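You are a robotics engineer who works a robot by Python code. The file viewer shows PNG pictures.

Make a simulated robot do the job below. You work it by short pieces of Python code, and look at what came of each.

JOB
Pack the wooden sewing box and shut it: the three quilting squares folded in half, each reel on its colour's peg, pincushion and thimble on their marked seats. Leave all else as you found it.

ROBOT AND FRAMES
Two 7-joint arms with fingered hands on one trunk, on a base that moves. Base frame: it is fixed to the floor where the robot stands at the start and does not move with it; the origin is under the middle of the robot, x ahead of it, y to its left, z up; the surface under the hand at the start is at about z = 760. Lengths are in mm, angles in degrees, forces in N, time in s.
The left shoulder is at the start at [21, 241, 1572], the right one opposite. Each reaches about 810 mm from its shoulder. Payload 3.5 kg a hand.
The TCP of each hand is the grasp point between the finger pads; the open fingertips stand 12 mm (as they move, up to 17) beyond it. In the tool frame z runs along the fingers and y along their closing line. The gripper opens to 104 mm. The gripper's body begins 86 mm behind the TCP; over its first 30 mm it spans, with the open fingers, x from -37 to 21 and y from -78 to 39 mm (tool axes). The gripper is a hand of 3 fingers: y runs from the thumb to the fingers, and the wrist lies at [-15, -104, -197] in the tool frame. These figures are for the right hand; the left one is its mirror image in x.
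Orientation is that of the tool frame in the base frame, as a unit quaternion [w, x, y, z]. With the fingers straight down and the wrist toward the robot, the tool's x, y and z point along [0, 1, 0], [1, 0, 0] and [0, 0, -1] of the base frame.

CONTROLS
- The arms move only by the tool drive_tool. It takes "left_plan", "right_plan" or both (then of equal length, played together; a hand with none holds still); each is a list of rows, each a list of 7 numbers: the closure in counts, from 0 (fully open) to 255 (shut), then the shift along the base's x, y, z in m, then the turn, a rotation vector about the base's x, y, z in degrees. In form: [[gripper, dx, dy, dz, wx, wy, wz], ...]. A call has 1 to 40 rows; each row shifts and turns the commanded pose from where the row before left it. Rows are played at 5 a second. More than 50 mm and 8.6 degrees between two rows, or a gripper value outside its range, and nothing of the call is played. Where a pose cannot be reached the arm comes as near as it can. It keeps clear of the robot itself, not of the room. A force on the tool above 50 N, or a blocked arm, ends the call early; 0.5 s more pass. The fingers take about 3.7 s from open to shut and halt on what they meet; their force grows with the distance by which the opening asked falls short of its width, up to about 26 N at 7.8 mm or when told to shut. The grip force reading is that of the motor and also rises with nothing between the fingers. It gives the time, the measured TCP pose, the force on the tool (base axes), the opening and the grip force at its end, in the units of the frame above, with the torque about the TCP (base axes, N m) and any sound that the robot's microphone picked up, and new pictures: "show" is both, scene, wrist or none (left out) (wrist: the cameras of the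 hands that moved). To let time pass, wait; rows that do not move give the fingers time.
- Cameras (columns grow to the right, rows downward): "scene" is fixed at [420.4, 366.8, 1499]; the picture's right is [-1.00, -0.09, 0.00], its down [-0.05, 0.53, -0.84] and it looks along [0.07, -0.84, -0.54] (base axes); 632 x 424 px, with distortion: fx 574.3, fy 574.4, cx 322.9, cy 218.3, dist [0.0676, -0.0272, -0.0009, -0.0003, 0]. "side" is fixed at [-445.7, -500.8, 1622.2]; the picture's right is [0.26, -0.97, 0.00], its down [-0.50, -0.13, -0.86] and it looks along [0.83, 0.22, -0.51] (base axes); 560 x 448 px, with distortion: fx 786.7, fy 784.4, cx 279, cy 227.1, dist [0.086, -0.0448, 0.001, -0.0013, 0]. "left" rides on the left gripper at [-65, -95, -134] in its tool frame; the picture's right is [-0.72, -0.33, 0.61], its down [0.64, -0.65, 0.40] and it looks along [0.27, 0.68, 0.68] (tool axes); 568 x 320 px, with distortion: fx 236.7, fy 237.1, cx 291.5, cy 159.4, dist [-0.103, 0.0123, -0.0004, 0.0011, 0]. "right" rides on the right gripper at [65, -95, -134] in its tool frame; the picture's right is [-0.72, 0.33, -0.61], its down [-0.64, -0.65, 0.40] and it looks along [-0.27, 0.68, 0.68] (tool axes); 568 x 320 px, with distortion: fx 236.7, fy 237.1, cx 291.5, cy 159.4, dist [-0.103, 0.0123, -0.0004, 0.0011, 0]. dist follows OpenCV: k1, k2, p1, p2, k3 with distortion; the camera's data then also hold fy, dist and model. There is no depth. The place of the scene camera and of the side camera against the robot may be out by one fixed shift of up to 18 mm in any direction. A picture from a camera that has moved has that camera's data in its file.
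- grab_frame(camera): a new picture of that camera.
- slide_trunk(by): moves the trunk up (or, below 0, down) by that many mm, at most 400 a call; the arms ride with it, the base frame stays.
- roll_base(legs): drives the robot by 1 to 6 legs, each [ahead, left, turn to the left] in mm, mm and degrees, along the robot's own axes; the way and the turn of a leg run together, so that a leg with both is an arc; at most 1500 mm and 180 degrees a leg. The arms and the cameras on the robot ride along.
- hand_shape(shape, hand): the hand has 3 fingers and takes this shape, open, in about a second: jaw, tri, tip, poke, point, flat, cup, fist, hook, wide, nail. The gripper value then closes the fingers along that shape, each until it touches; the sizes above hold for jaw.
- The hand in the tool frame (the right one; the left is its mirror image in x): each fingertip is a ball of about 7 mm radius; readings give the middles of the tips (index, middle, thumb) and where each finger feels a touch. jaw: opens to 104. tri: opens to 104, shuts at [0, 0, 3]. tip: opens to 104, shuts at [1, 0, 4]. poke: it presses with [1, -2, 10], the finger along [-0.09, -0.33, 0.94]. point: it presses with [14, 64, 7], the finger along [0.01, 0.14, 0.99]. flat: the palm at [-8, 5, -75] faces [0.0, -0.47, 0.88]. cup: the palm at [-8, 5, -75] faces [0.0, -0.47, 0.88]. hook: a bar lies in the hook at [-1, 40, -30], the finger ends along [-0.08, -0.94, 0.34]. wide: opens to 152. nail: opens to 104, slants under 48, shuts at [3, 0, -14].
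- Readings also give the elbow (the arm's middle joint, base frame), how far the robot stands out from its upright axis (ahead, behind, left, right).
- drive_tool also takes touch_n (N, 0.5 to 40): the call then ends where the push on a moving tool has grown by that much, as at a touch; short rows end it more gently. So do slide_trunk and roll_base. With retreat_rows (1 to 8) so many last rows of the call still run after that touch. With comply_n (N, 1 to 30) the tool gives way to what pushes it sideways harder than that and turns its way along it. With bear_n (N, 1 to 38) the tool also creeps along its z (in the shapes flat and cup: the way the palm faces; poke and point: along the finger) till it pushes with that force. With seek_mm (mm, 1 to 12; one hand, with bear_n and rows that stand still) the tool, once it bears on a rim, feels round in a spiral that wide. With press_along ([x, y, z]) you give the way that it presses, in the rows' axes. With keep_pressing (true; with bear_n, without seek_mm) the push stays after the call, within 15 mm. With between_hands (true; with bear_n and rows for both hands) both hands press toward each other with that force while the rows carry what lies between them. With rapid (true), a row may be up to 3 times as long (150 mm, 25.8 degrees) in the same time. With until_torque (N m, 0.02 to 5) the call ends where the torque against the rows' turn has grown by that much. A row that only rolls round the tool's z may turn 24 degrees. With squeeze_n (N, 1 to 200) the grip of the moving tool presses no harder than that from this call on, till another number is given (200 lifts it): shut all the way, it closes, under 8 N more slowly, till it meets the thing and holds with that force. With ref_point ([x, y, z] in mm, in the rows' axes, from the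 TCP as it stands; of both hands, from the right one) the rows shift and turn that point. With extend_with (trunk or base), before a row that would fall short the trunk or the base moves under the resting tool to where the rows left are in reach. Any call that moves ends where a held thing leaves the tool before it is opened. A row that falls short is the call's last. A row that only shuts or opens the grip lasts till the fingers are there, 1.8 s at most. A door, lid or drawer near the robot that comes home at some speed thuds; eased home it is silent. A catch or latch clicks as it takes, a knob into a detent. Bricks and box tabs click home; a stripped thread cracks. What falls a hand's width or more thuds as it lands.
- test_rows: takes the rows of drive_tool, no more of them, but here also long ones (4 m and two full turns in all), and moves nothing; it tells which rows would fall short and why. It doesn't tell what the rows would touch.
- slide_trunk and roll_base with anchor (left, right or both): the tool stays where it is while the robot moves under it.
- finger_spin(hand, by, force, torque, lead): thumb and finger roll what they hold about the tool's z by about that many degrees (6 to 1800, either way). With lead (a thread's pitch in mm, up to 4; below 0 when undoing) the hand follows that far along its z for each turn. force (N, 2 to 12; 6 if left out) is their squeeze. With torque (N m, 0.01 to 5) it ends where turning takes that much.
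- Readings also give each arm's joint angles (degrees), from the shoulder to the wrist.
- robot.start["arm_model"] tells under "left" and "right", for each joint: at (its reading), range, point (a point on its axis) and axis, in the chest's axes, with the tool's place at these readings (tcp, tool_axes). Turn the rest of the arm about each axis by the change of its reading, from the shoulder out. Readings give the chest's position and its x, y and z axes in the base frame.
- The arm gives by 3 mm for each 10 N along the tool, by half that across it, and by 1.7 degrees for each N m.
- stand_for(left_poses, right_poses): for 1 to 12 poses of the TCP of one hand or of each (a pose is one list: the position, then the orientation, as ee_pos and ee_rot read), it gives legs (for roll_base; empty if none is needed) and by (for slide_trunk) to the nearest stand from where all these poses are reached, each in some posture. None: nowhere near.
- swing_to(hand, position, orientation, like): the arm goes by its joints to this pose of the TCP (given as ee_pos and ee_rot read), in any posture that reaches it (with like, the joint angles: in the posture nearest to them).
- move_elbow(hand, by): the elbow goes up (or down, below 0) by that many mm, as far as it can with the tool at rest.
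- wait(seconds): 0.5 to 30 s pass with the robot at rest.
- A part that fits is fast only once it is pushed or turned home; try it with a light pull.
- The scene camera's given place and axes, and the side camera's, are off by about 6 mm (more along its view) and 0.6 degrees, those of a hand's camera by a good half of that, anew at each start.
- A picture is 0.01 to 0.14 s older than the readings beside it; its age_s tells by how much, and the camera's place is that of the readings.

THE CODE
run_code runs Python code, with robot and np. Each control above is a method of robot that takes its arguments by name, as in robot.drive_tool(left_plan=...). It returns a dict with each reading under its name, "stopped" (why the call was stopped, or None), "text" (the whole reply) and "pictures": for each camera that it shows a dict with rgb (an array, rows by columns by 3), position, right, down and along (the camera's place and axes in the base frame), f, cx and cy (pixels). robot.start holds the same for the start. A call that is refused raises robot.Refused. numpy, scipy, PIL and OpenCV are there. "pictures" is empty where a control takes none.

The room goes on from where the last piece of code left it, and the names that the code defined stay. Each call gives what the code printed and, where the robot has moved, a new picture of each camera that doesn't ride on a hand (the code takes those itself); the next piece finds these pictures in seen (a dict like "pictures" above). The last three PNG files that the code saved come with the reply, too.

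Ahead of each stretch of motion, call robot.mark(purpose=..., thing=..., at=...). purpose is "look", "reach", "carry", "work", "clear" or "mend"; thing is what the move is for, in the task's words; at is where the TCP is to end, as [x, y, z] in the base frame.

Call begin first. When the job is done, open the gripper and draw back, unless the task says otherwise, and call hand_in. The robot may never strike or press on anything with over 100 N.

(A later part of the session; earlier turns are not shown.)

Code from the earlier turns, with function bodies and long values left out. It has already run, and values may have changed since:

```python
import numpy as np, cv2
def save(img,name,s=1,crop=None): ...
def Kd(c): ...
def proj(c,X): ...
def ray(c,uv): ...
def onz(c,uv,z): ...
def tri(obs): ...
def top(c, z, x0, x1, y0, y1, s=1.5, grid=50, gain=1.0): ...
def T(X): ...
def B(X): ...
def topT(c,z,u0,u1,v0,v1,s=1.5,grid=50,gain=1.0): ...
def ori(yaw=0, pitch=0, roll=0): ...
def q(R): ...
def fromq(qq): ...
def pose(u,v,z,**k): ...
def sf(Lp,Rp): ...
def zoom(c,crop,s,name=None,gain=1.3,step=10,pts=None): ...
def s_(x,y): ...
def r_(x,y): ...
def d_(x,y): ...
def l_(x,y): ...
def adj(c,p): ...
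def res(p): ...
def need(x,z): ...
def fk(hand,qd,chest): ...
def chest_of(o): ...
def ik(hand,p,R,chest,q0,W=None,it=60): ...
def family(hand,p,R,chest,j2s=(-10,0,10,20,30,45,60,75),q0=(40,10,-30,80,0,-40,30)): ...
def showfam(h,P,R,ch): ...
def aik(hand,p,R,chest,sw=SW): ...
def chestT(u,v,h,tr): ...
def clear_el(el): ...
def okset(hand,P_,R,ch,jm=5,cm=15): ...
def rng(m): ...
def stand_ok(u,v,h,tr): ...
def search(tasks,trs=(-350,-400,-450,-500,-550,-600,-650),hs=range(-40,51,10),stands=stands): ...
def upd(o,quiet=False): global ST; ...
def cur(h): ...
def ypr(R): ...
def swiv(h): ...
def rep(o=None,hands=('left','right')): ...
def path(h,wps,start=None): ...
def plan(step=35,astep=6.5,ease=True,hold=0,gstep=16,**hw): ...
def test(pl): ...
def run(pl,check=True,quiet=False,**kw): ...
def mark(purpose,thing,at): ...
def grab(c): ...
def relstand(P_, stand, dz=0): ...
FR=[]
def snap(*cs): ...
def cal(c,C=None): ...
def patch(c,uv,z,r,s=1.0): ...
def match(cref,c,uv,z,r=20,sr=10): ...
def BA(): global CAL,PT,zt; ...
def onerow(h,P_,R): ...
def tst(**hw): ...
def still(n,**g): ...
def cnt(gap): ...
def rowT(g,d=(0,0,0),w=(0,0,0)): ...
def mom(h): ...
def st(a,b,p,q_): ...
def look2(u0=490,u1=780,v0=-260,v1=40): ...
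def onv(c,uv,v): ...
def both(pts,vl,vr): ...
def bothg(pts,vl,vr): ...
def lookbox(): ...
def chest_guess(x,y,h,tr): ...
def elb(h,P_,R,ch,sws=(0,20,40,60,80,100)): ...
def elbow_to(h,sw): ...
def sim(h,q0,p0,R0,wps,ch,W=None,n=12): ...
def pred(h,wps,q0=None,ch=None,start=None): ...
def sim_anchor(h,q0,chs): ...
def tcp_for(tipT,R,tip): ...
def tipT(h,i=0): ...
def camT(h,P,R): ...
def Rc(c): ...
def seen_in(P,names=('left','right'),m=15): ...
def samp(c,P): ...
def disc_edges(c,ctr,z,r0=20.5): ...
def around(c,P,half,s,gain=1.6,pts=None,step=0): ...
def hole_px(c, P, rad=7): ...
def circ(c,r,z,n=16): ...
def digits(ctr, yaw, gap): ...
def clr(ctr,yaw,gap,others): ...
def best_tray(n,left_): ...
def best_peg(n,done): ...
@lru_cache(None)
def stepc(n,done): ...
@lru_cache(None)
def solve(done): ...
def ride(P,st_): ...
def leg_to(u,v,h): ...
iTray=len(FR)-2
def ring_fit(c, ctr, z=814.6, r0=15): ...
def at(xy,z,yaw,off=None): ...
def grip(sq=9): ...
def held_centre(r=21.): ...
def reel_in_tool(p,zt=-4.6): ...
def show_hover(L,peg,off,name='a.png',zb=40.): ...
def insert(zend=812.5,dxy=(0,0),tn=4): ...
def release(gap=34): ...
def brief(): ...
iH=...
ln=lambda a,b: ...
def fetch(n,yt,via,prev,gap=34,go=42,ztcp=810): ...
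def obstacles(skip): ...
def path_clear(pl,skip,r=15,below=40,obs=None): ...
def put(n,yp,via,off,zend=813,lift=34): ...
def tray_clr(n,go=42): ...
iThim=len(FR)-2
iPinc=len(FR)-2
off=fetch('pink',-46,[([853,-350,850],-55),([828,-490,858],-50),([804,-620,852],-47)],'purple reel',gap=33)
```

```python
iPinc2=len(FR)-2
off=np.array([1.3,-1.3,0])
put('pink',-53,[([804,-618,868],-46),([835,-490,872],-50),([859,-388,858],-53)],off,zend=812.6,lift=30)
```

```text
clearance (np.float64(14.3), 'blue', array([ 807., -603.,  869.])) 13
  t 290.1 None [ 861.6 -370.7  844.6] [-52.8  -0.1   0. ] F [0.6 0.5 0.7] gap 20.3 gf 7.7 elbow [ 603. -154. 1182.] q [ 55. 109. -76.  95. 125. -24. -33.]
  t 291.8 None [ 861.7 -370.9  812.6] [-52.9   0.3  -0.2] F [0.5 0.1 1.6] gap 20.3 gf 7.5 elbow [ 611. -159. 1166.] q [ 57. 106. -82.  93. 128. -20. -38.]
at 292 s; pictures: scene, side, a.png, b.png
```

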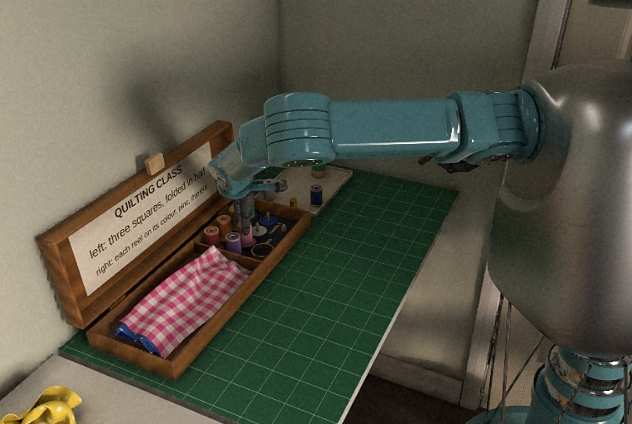

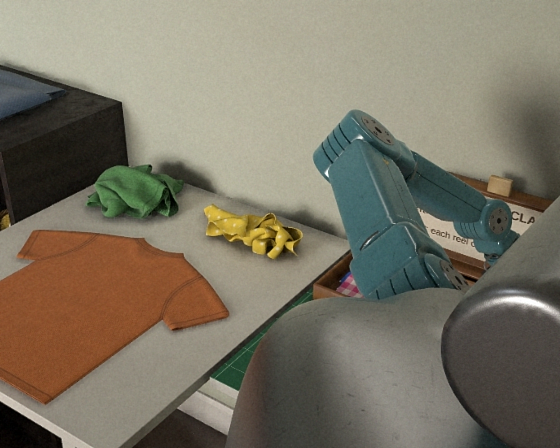

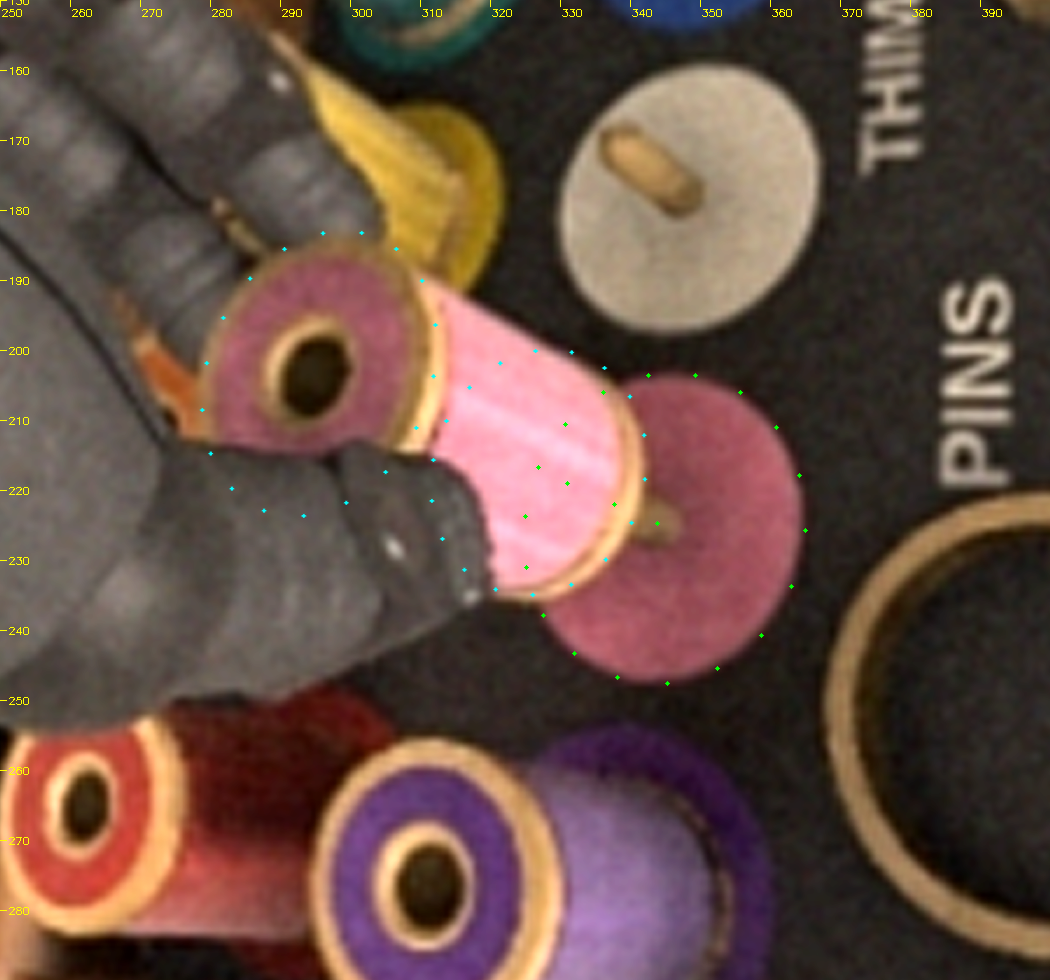

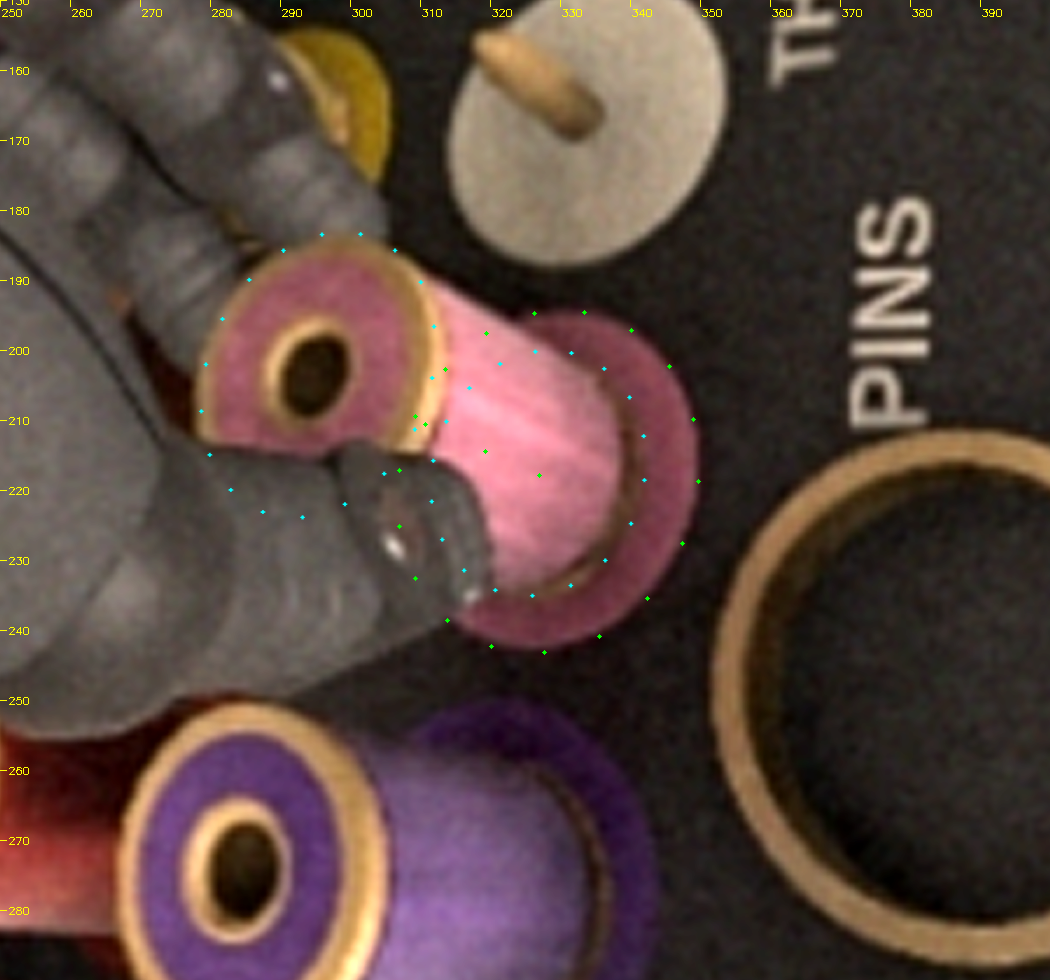

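```python
off=fetch('white',-50,[([861,-398,850],-53),([870,-490,856],-51),([898,-545,850],-50)],'pink reel',gap=32)
```

```text
t 293.0 None [ 861.7 -370.7  812.7] [-52.9   0.3  -0.1] F [0.4 0.3 1.3] gap 31.1 gf 0.0 elbow [ 611. -159. 1167.] q [ 57. 106. -82.  93. 128. -20. -38.]
  t 295.6 None [ 909.3 -556.9  809.9] [-50.1  -0.4  -0.1] F [ 0.4 -0.3  1. ] gap 40.9 gf 0.1 elbow [ 670. -263. 1054.] q [ 49.  73. -45.  78.  75. -45.   5.]
  t 297.1 None [ 909.2 -556.7  810.1] [-50.1  -0.4  -0.1] F [0.  0.4 0.5] gap 21.1 gf 7.2 elbow [ 670. -263. 1054.] q [ 49.  73. -45.  78.  75. -45.   5.]
(array([ 0.9, -0.5, -4.6]), 124) (array([ 2.2, -1.4, -4.6]), 104) [[-5.4, 17.2, 4.0], [11.3, 17.3, 3.8], [0.5, -19.9, 2.3]]
at 297 s; pictures: scene, side, a.png
```

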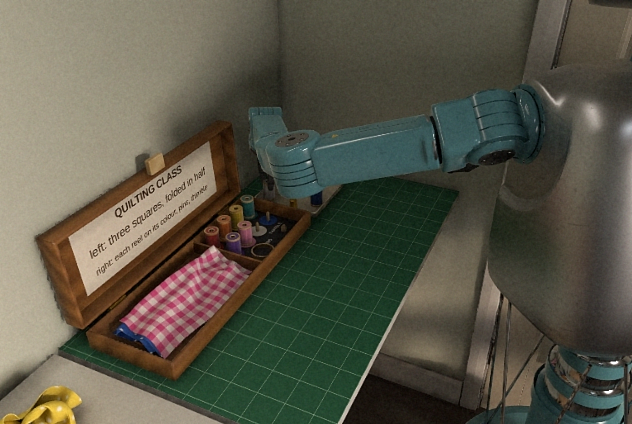

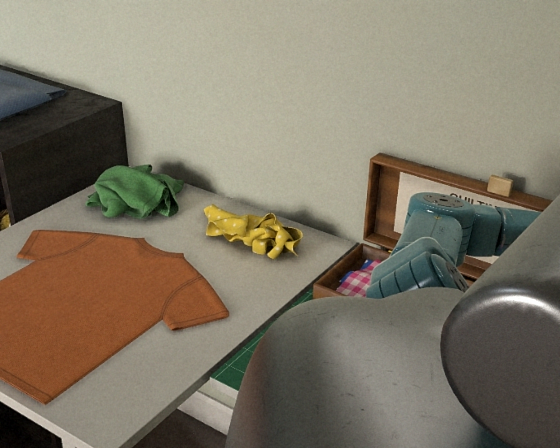

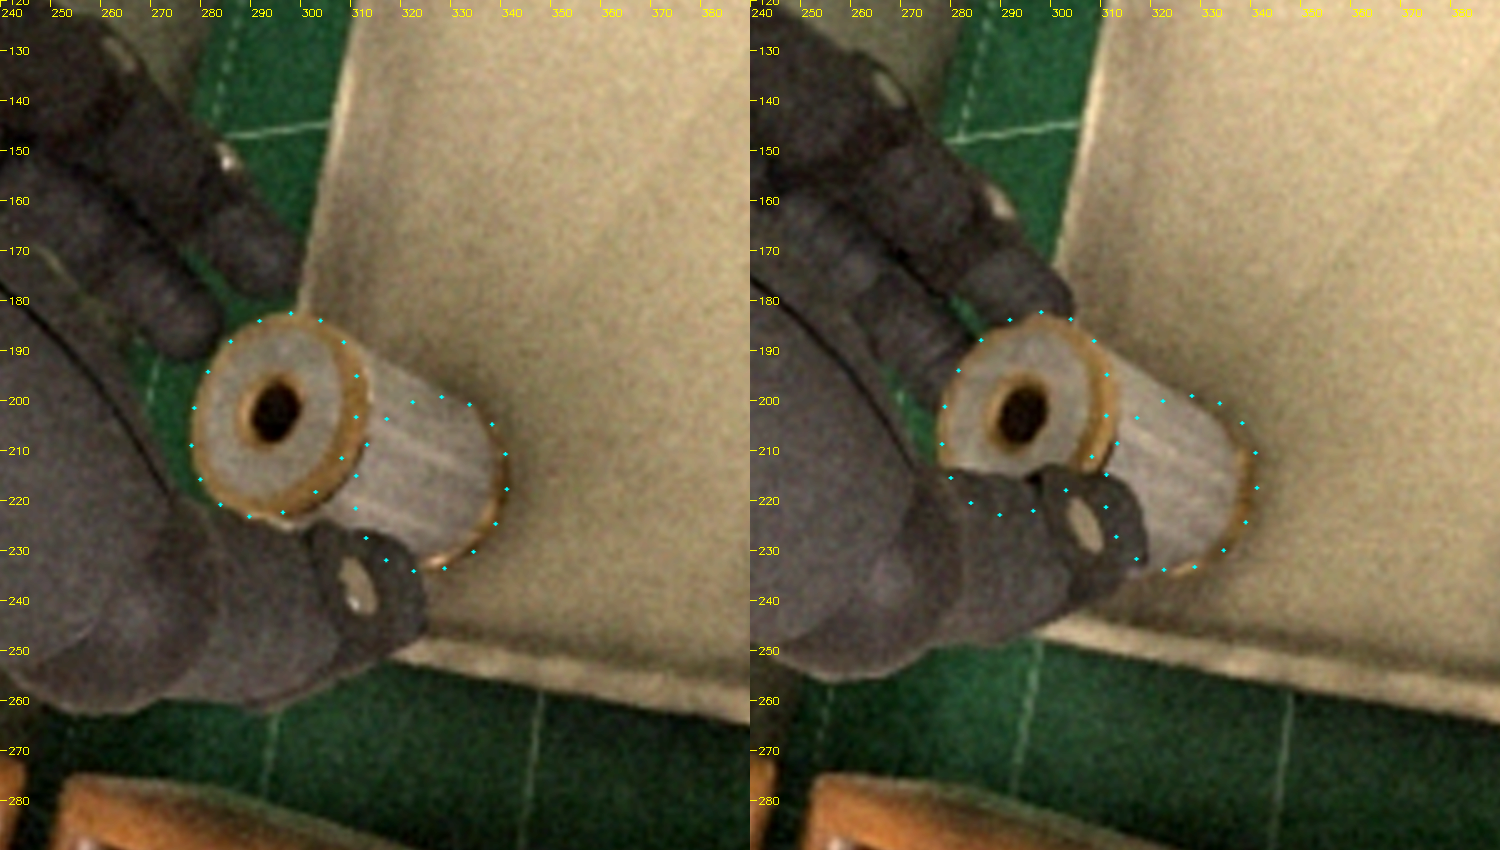

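```python
off=np.array([1.7,-1.2,0])
put('white',-53,[([890,-540,858],-50),([866,-485,864],-52),([862,-432,855],-53)],off,zend=812.6,lift=24)
```

```text
clearance (np.float64(19.7), 'pink', array([ 861., -419.,  845.])) 9
  t 299.3 None [ 861.3 -418.5  845. ] [-53.    0.1  -0. ] F [0.5 0.2 0.5] gap 20.0 gf 9.1 elbow [ 622. -173. 1181.] q [ 43. 105. -63.  97. 112. -23. -17.]
  t 301.1 None [ 861.4 -418.5  812.7] [-53.    0.1   0.5] F [0.8 0.4 1.3] gap 19.6 gf 9.3 elbow [ 629. -179. 1165.] q [ 42. 102. -65.  96. 110. -19. -17.]
at 301 s; pictures: scene, side, a.png, b.png
```

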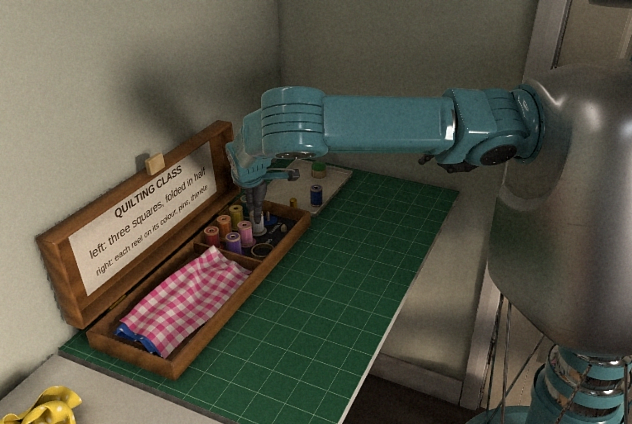

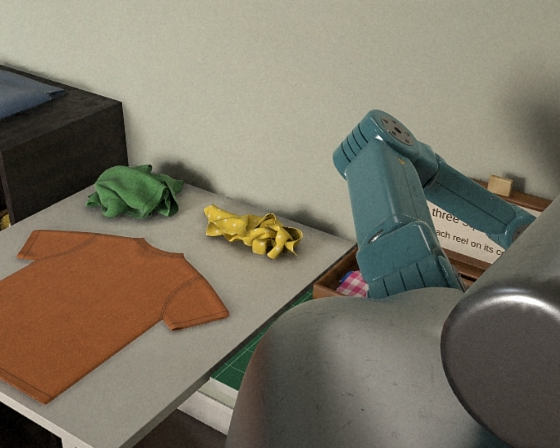

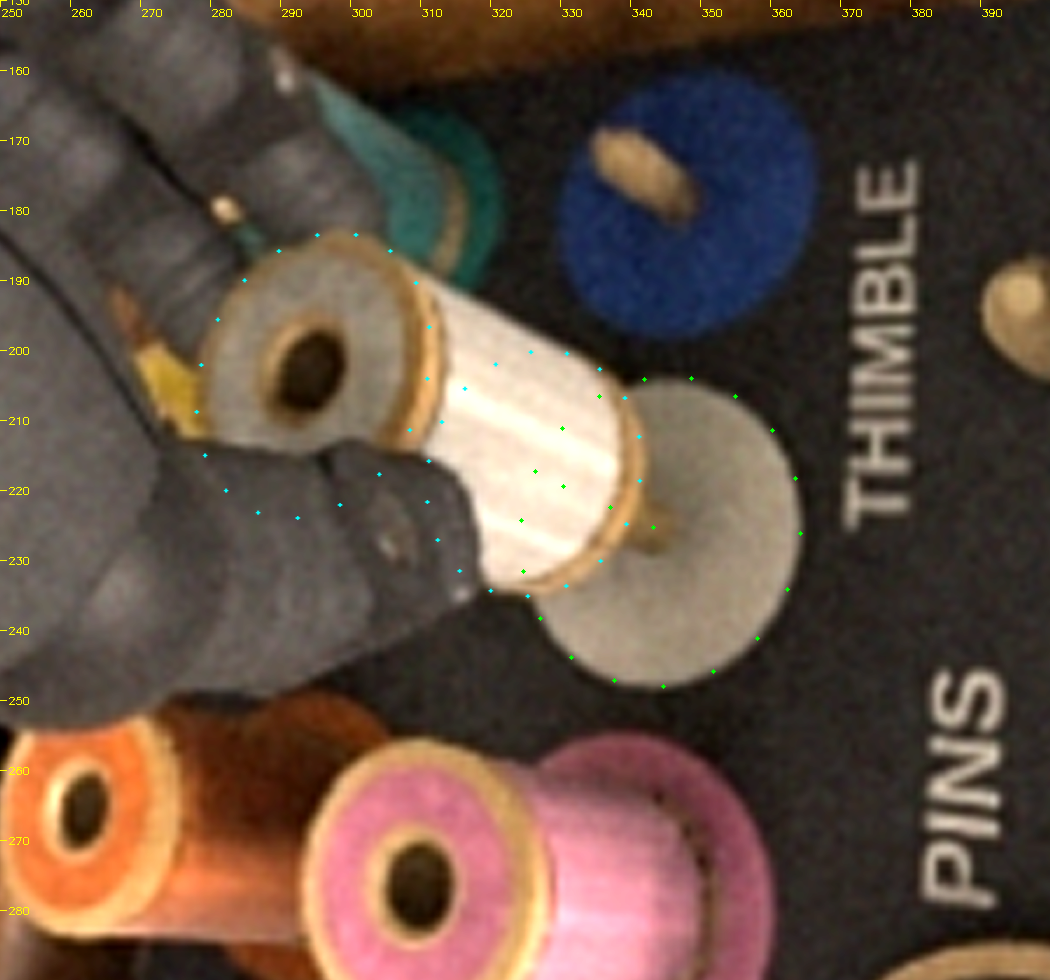

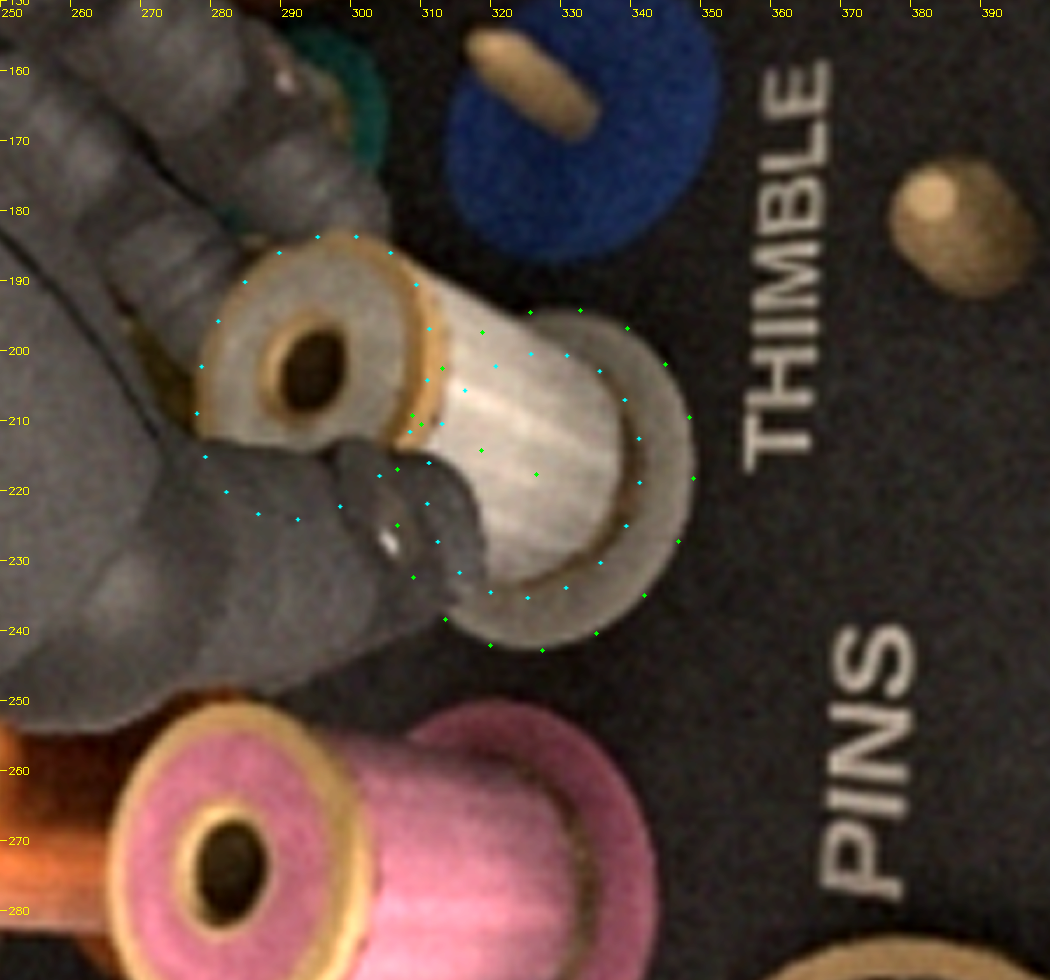

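```python
iSeat=len(FR)-1
off=fetch('blue',-52,[([853,-440,848],-53),([822,-515,854],-53),([799,-568,848],-52)],'white reel',gap=32,ztcp=810.5)
iThim2=len(FR)-2
```

```text
t 302.3 None [ 861.4 -418.4  812.6] [-53.    0.1   0.5] F [0.9 0.2 0.8] gap 30.4 gf 0.1 elbow [ 629. -179. 1165.] q [ 41. 102. -65.  96. 110. -19. -16.]
  t 304.7 None [ 793.6 -580.2  810.1] [-52.    0.2  -0.1] F [0.1 0.3 0.8] gap 40.9 gf 0.1 elbow [ 660. -229. 1077.] q [ 39.  81. -45. 108.  54. -45.  38.]
  t 306.2 None [ 793.6 -580.1  810.4] [-52.    0.3  -0.1] F [-0.   0.6  0.7] gap 18.9 gf 8.8 elbow [ 660. -229. 1077.] q [ 39.  81. -45. 108.  54. -45.  38.]
(array([ 1.5, -1.7, -4.6]), 55) (array([ 1.7, -1.3, -4.6]), 75) [[-5.3, 17.0, 4.2], [10.5, 17.3, 5.0], [-0.7, -18.8, 2.6]]
at 306 s; pictures: scene, side, a.png
```

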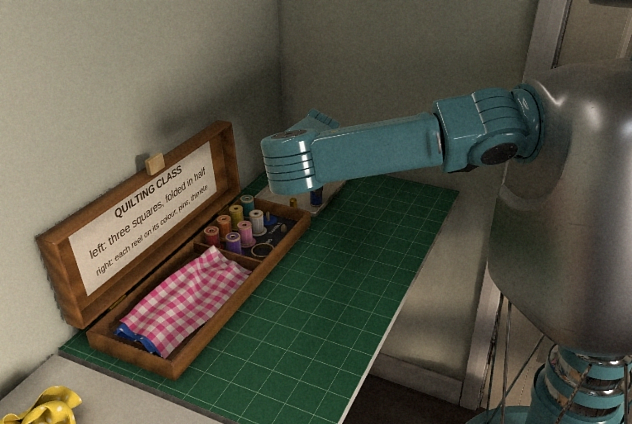

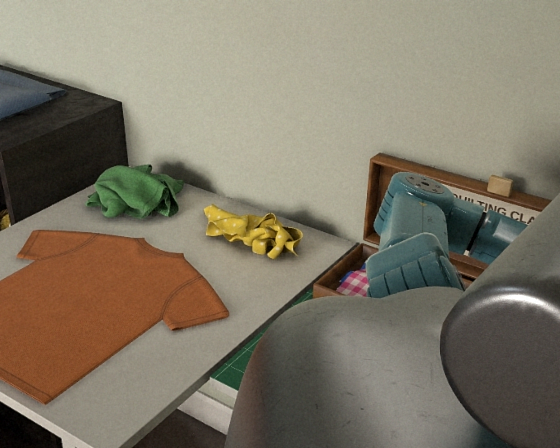

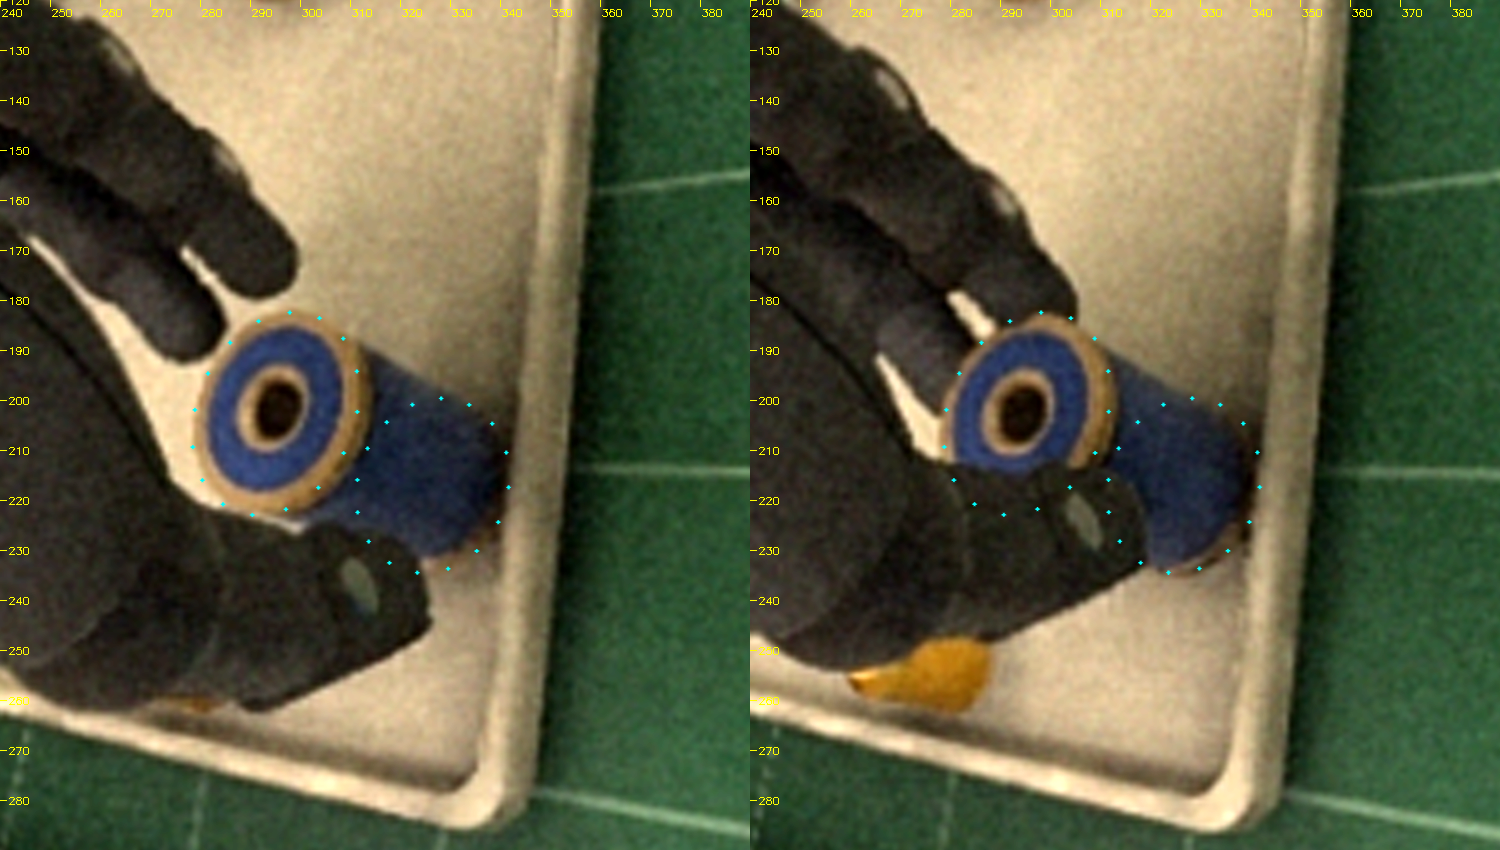

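```python
off=np.array([1.5,-1.2,0])
put('blue',-53,[([803,-567,854],-52),([830,-520,861],-52),([856,-475,855],-53)],off,zend=813.3,lift=24)
save(FR[-2]['rgb'],'c.png',2)
```

```text
clearance (np.float64(19.5), 'white', array([ 862., -466.,  845.])) 8
  t 308.2 None [ 862.3 -465.7  844.8] [-52.6  -0.2   0. ] F [ 0.1 -0.3  0.1] gap 19.6 gf 9.0 elbow [ 637. -189. 1160.] q [ 37.  99. -51.  98.  95. -28.   1.]
  t 310.0 None [ 862.1 -465.9  813.4] [-53.1  -0.2  -0.1] F [0.2 0.7 0.9] gap 19.6 gf 9.1 elbow [ 643. -194. 1144.] q [ 35.  96. -52.  95.  93. -24.   1.]
at 310 s; pictures: scene, side, a.png, b.png, c.png
```

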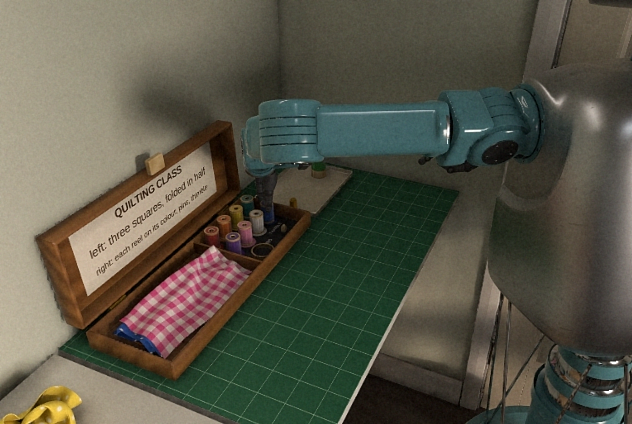

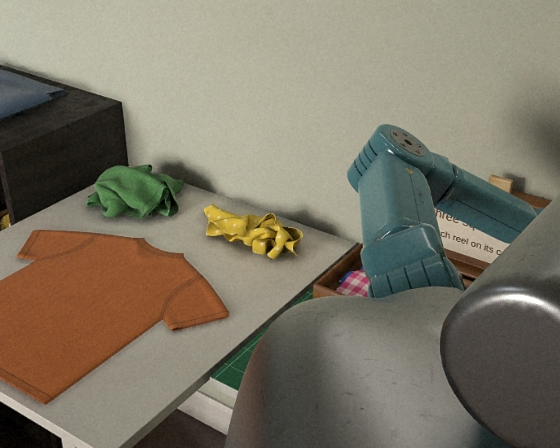

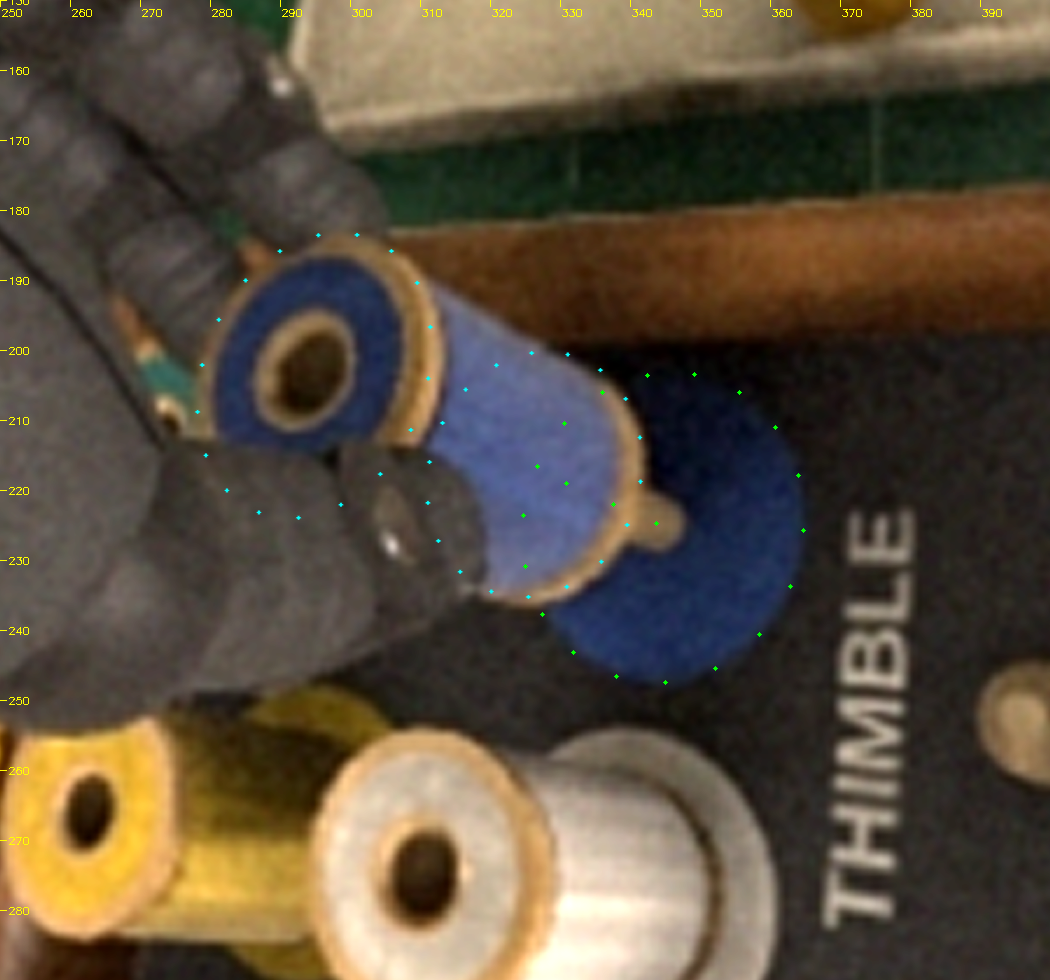

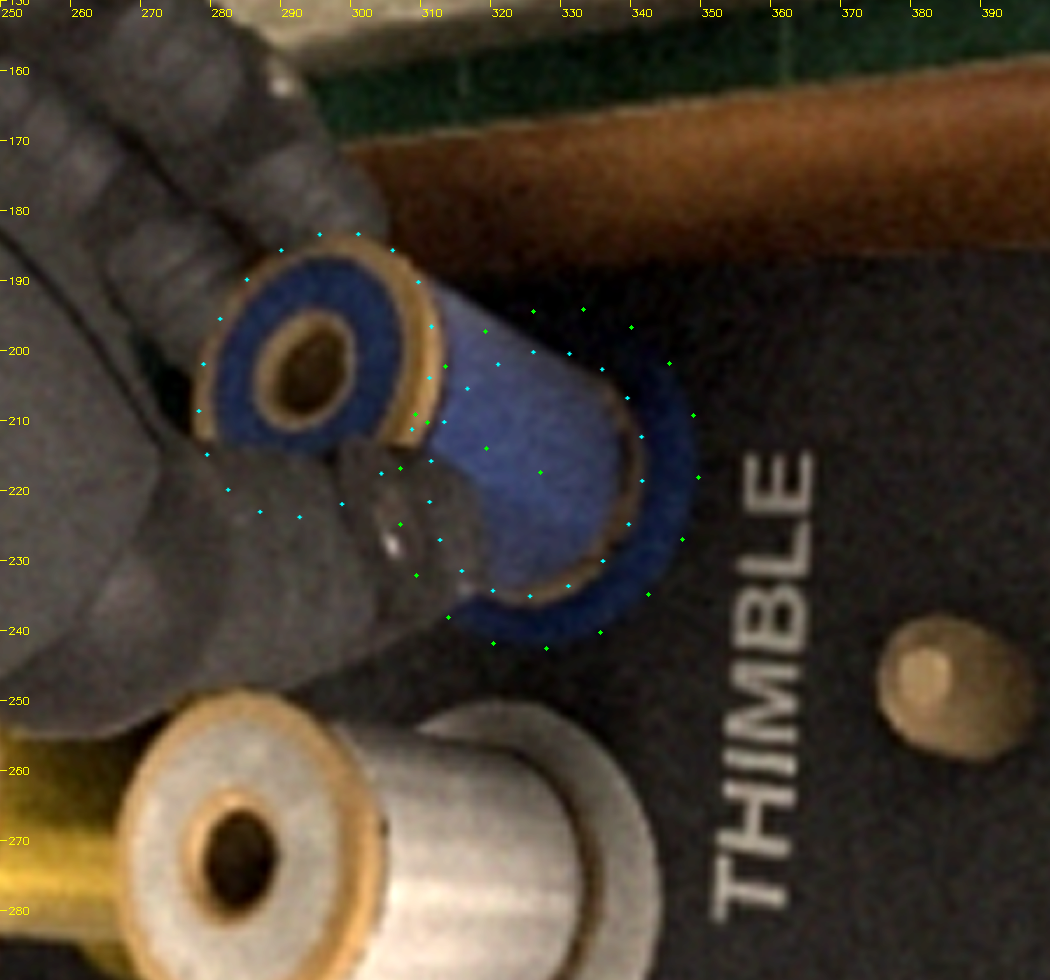

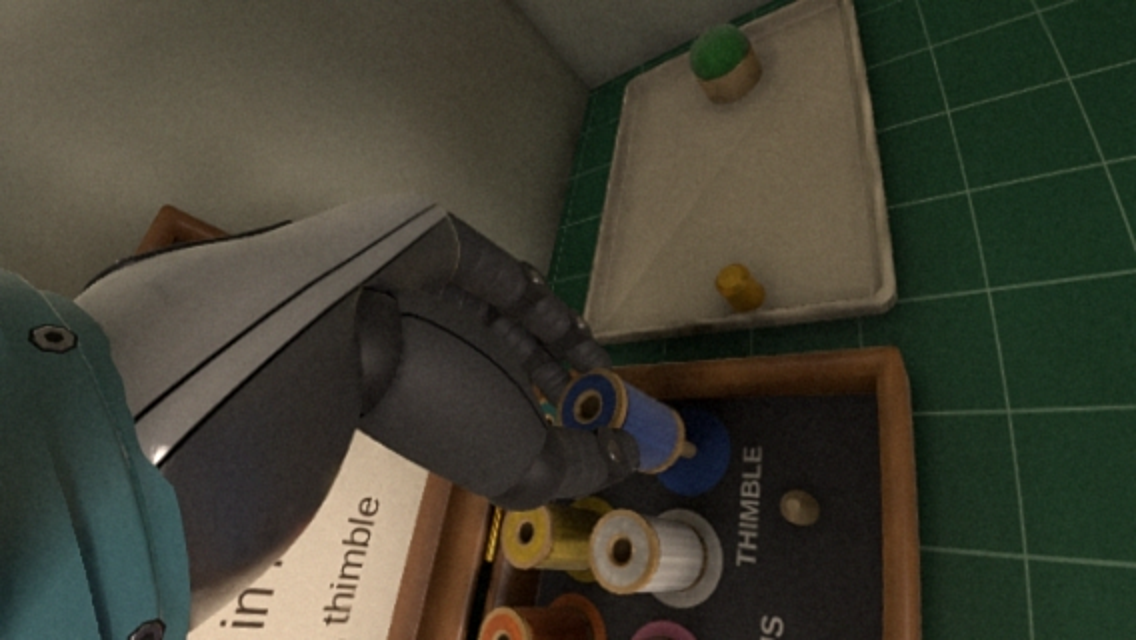

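```python
iB=len(FR)-1; iBh=len(FR)-2
X,e=tri([(cal(FR[iSeat]),(383.5,178)),(cal(FR[iB]),(382,246.7)),(cal(FR[iBh]),(396,252)),(cal(FR[iSeat-1]),(395.7,191.5))]); print('seat top',T(X).round(1),np.abs(e).max(1).round(1))
X,e=tri([(cal(FR[iThim]),(310.5,267)),(cal(FR[iBh]),(365,136.5)),(cal(FR[iTray]),(342.5,270))]); print('thimble top',T(X).round(1),np.abs(e).max(1).round(1))
PC=[852,-711.5]
ims=[]
for i in (iPinc,iPinc2,iBh,iTray):
    c=cal(FR[i]); h=34 if i==iPinc else 30
    im=around(c,[*PC,787],h,6,gain=2.2,pts=circ(PC,19,770)+circ(PC,19,792)+[[*PC,808]]); ims.append(cv2.resize(im,(420,420)))
TH_=[832.5,-543.5]; ims2=[]
for i in (iThim,iBh,iB,iTray):
    c=cal(FR[i]); im=around(c,[*TH_,781],22,9,gain=2.0,pts=circ(TH_,9.2,770,12)+circ(TH_,8.2,789,8)+circ(TH_,5,793,6)); ims2.append(cv2.resize(im,(420,420)))
SE=[808,-440.5]; RG=[808.3,-348.3]; ims3=[]
for i in (iSeat,iB):
    c=cal(FR[i]); im=around(c,[*SE,781],20,10,gain=2.0,pts=circ(SE,6.5,771.5,12)+circ(SE,6.5,782,8)+[[*SE,790]]); ims3.append(cv2.resize(im,(420,420)))
for i in (iH,iPinc2+3):
    c=cal(FR[i]); im=around(c,[*RG,778],50,4,gain=1.6,pts=circ(RG,22,780.5)+circ(RG,26,780.5)); ims3.append(cv2.resize(im,(420,420)))
save(np.vstack([np.hstack(ims),np.hstack(ims2),np.hstack(ims3)]),'a.png',1)
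```

```text
seat top [ 809.1 -442.8  786.6] [0.3 0.3 0.3 0.3]
thimble top [ 837.  -543.6  792.4] [0.8 0.6 0.6]
at 310 s; pictures: a.png
```

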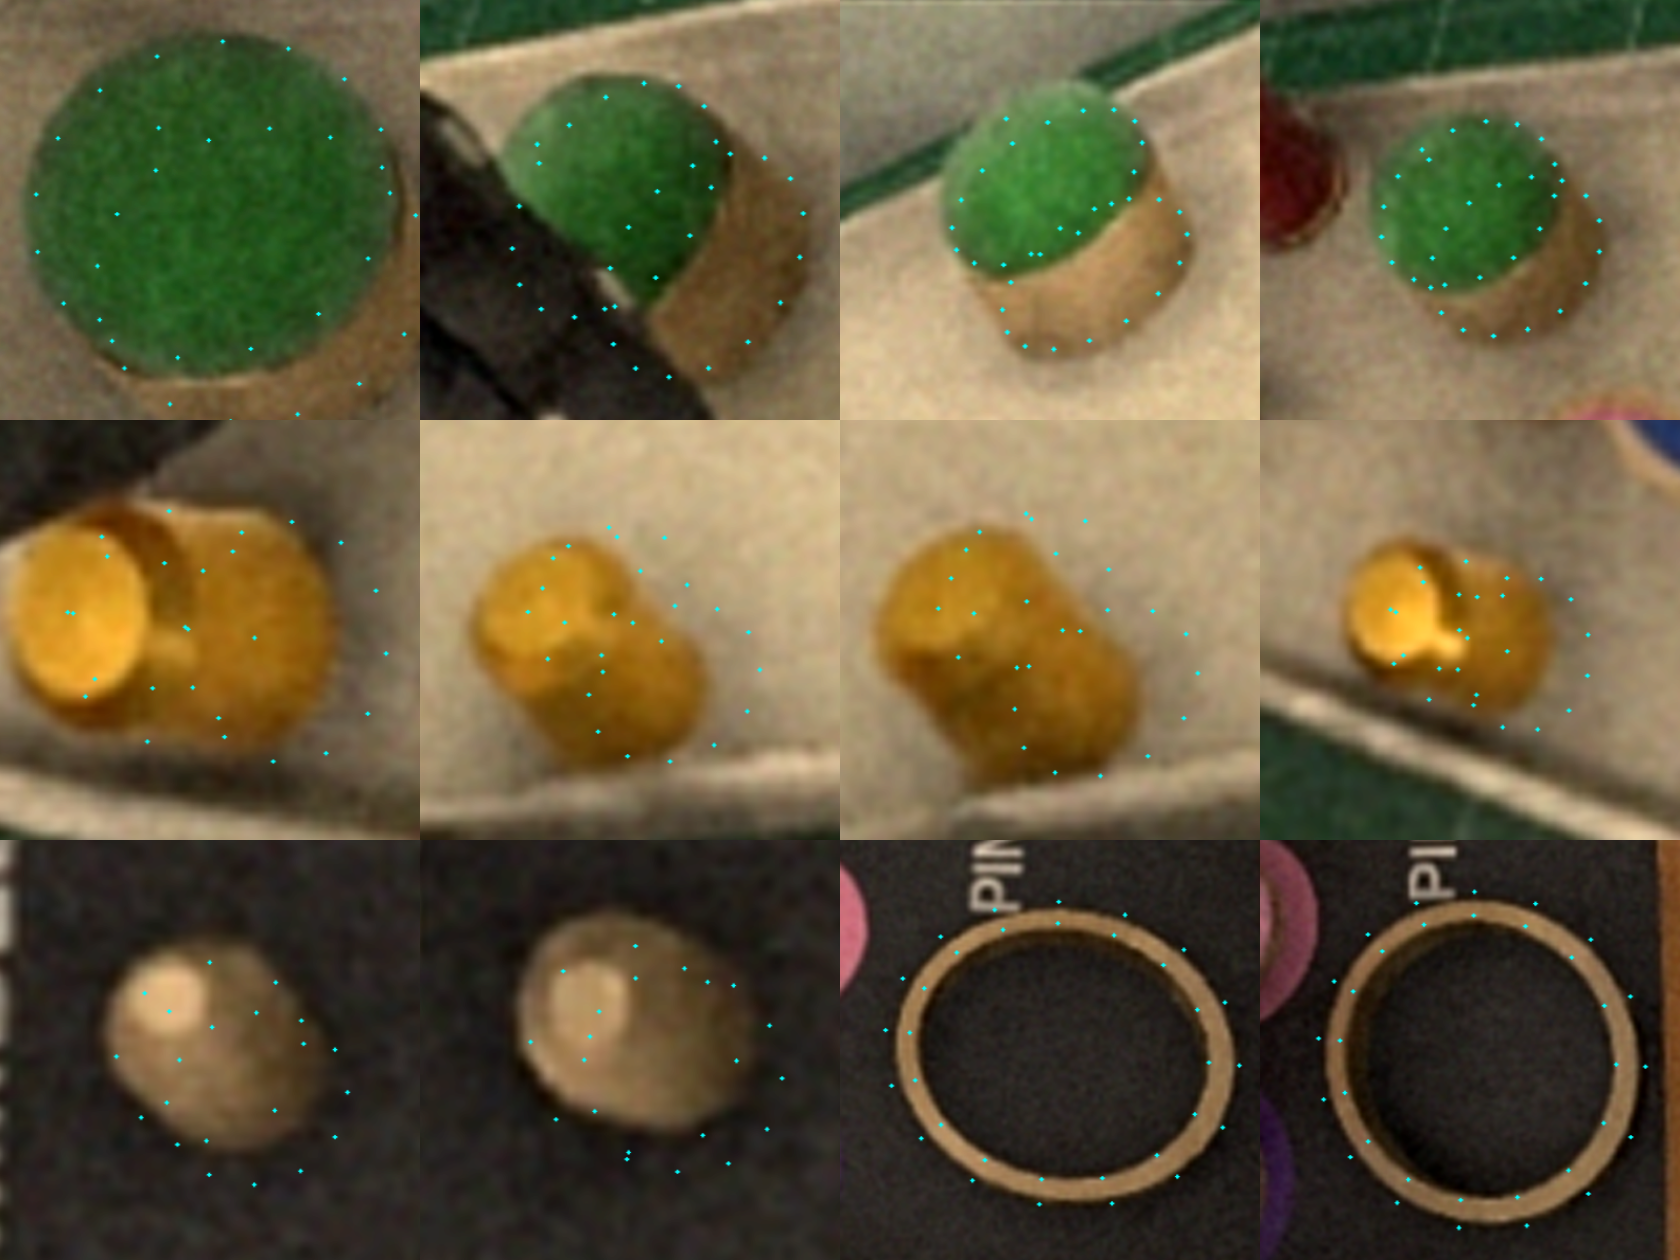

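```python
PC=[852.6,-711.0]
ims=[]
for i in (iPinc,iPinc2,iBh,iTray):
    c=cal(FR[i]); h=40 if i==iPinc else 30
    im=around(c,[*PC,787],h,6,gain=2.2,pts=circ(PC,20,770)+circ(PC,20,790)+[[*PC,808]]); ims.append(cv2.resize(im,(420,420)))
TH_=[837.0,-543.6]; ims2=[]
for i in (iThim,iBh,iB,iTray):
    c=cal(FR[i]); im=around(c,[*TH_,781],22,9,gain=2.0,pts=circ(TH_,9.2,770,12)+circ(TH_,8.2,788.5,12)+circ(TH_,5.8,792.5,8)); ims2.append(cv2.resize(im,(420,420)))
SE=[809.1,-442.8]; RG=[808.0,-348.0]; ims3=[]
for i in (iSeat,iB):
    c=cal(FR[i]); im=around(c,[*SE,781],20,10,gain=2.0,pts=circ(SE,6.3,771.5,12)+circ(SE,6.0,781,8)+[[*SE,786.6]]); ims3.append(cv2.resize(im,(420,420)))
for i in (iH,iPinc2+3):
    c=cal(FR[i]); im=around(c,[*RG,778],50,4,gain=1.6,pts=circ(RG,21.8,780.5)+circ(RG,25,780.5)); ims3.append(cv2.resize(im,(420,420)))
save(np.vstack([np.hstack(ims),np.hstack(ims2),np.hstack(ims3)]),'a.png',1)
```

```text
at 310 s; pictures: a.png
```

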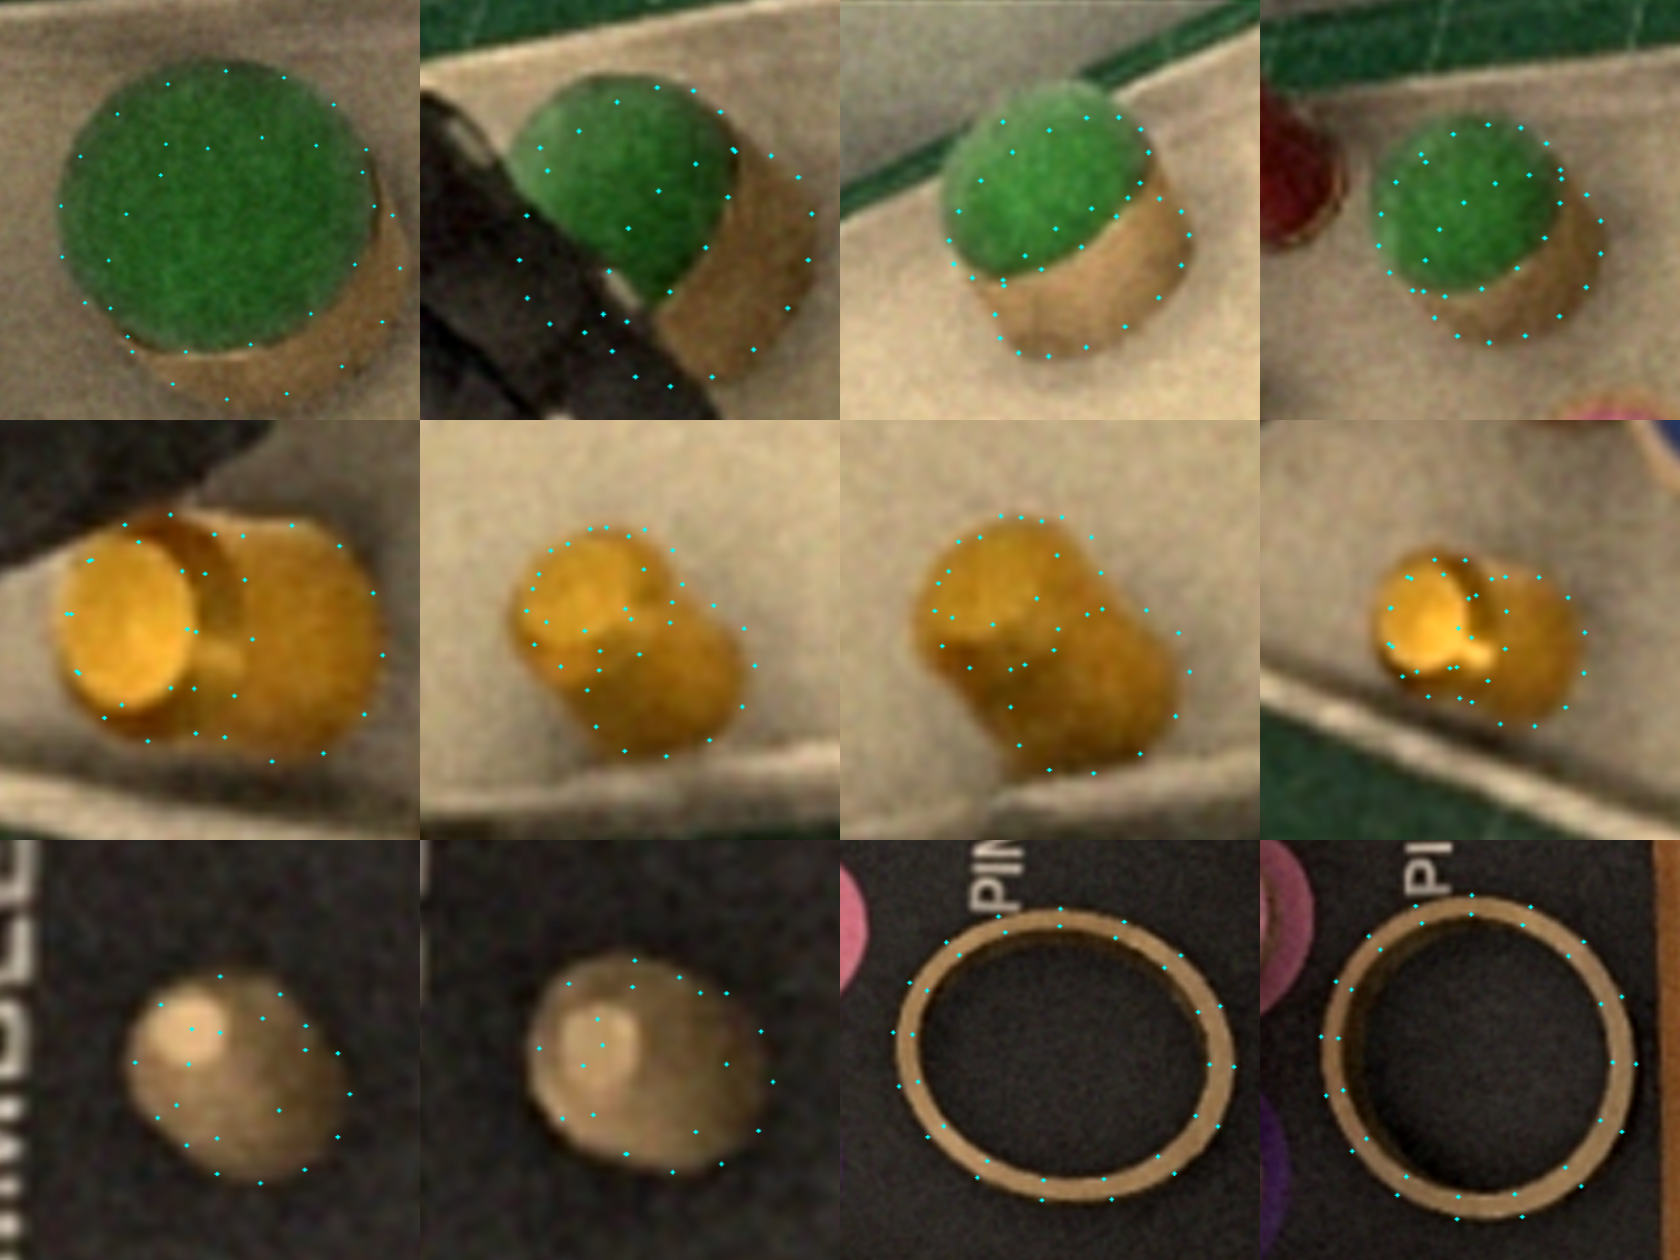

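```python
PINC=np.array([852.7,-711.3]); THIM=np.array([837.3,-543.3]); RING=np.array([807.8,-348.2]); SEAT=np.array([809.2,-442.8])
X,e=tri([(cal(FR[iBh]),(446,149.5)),(cal(FR[iTray]),(400,303)),(cal(FR[103]),(334,127))]); print('tray corner',T(X).round(1),np.abs(e).max(1).round(1))
save(np.hstack([topT(cal(FR[i]),779,760,960,-780,-480,3,gain=2.0) for i in (iBh,iTray)]),'a.png',1)
```

```text
tray corner [ 773.  -529.9  774.3] [1.1 1.9 0.8]
at 310 s; pictures: a.png
```

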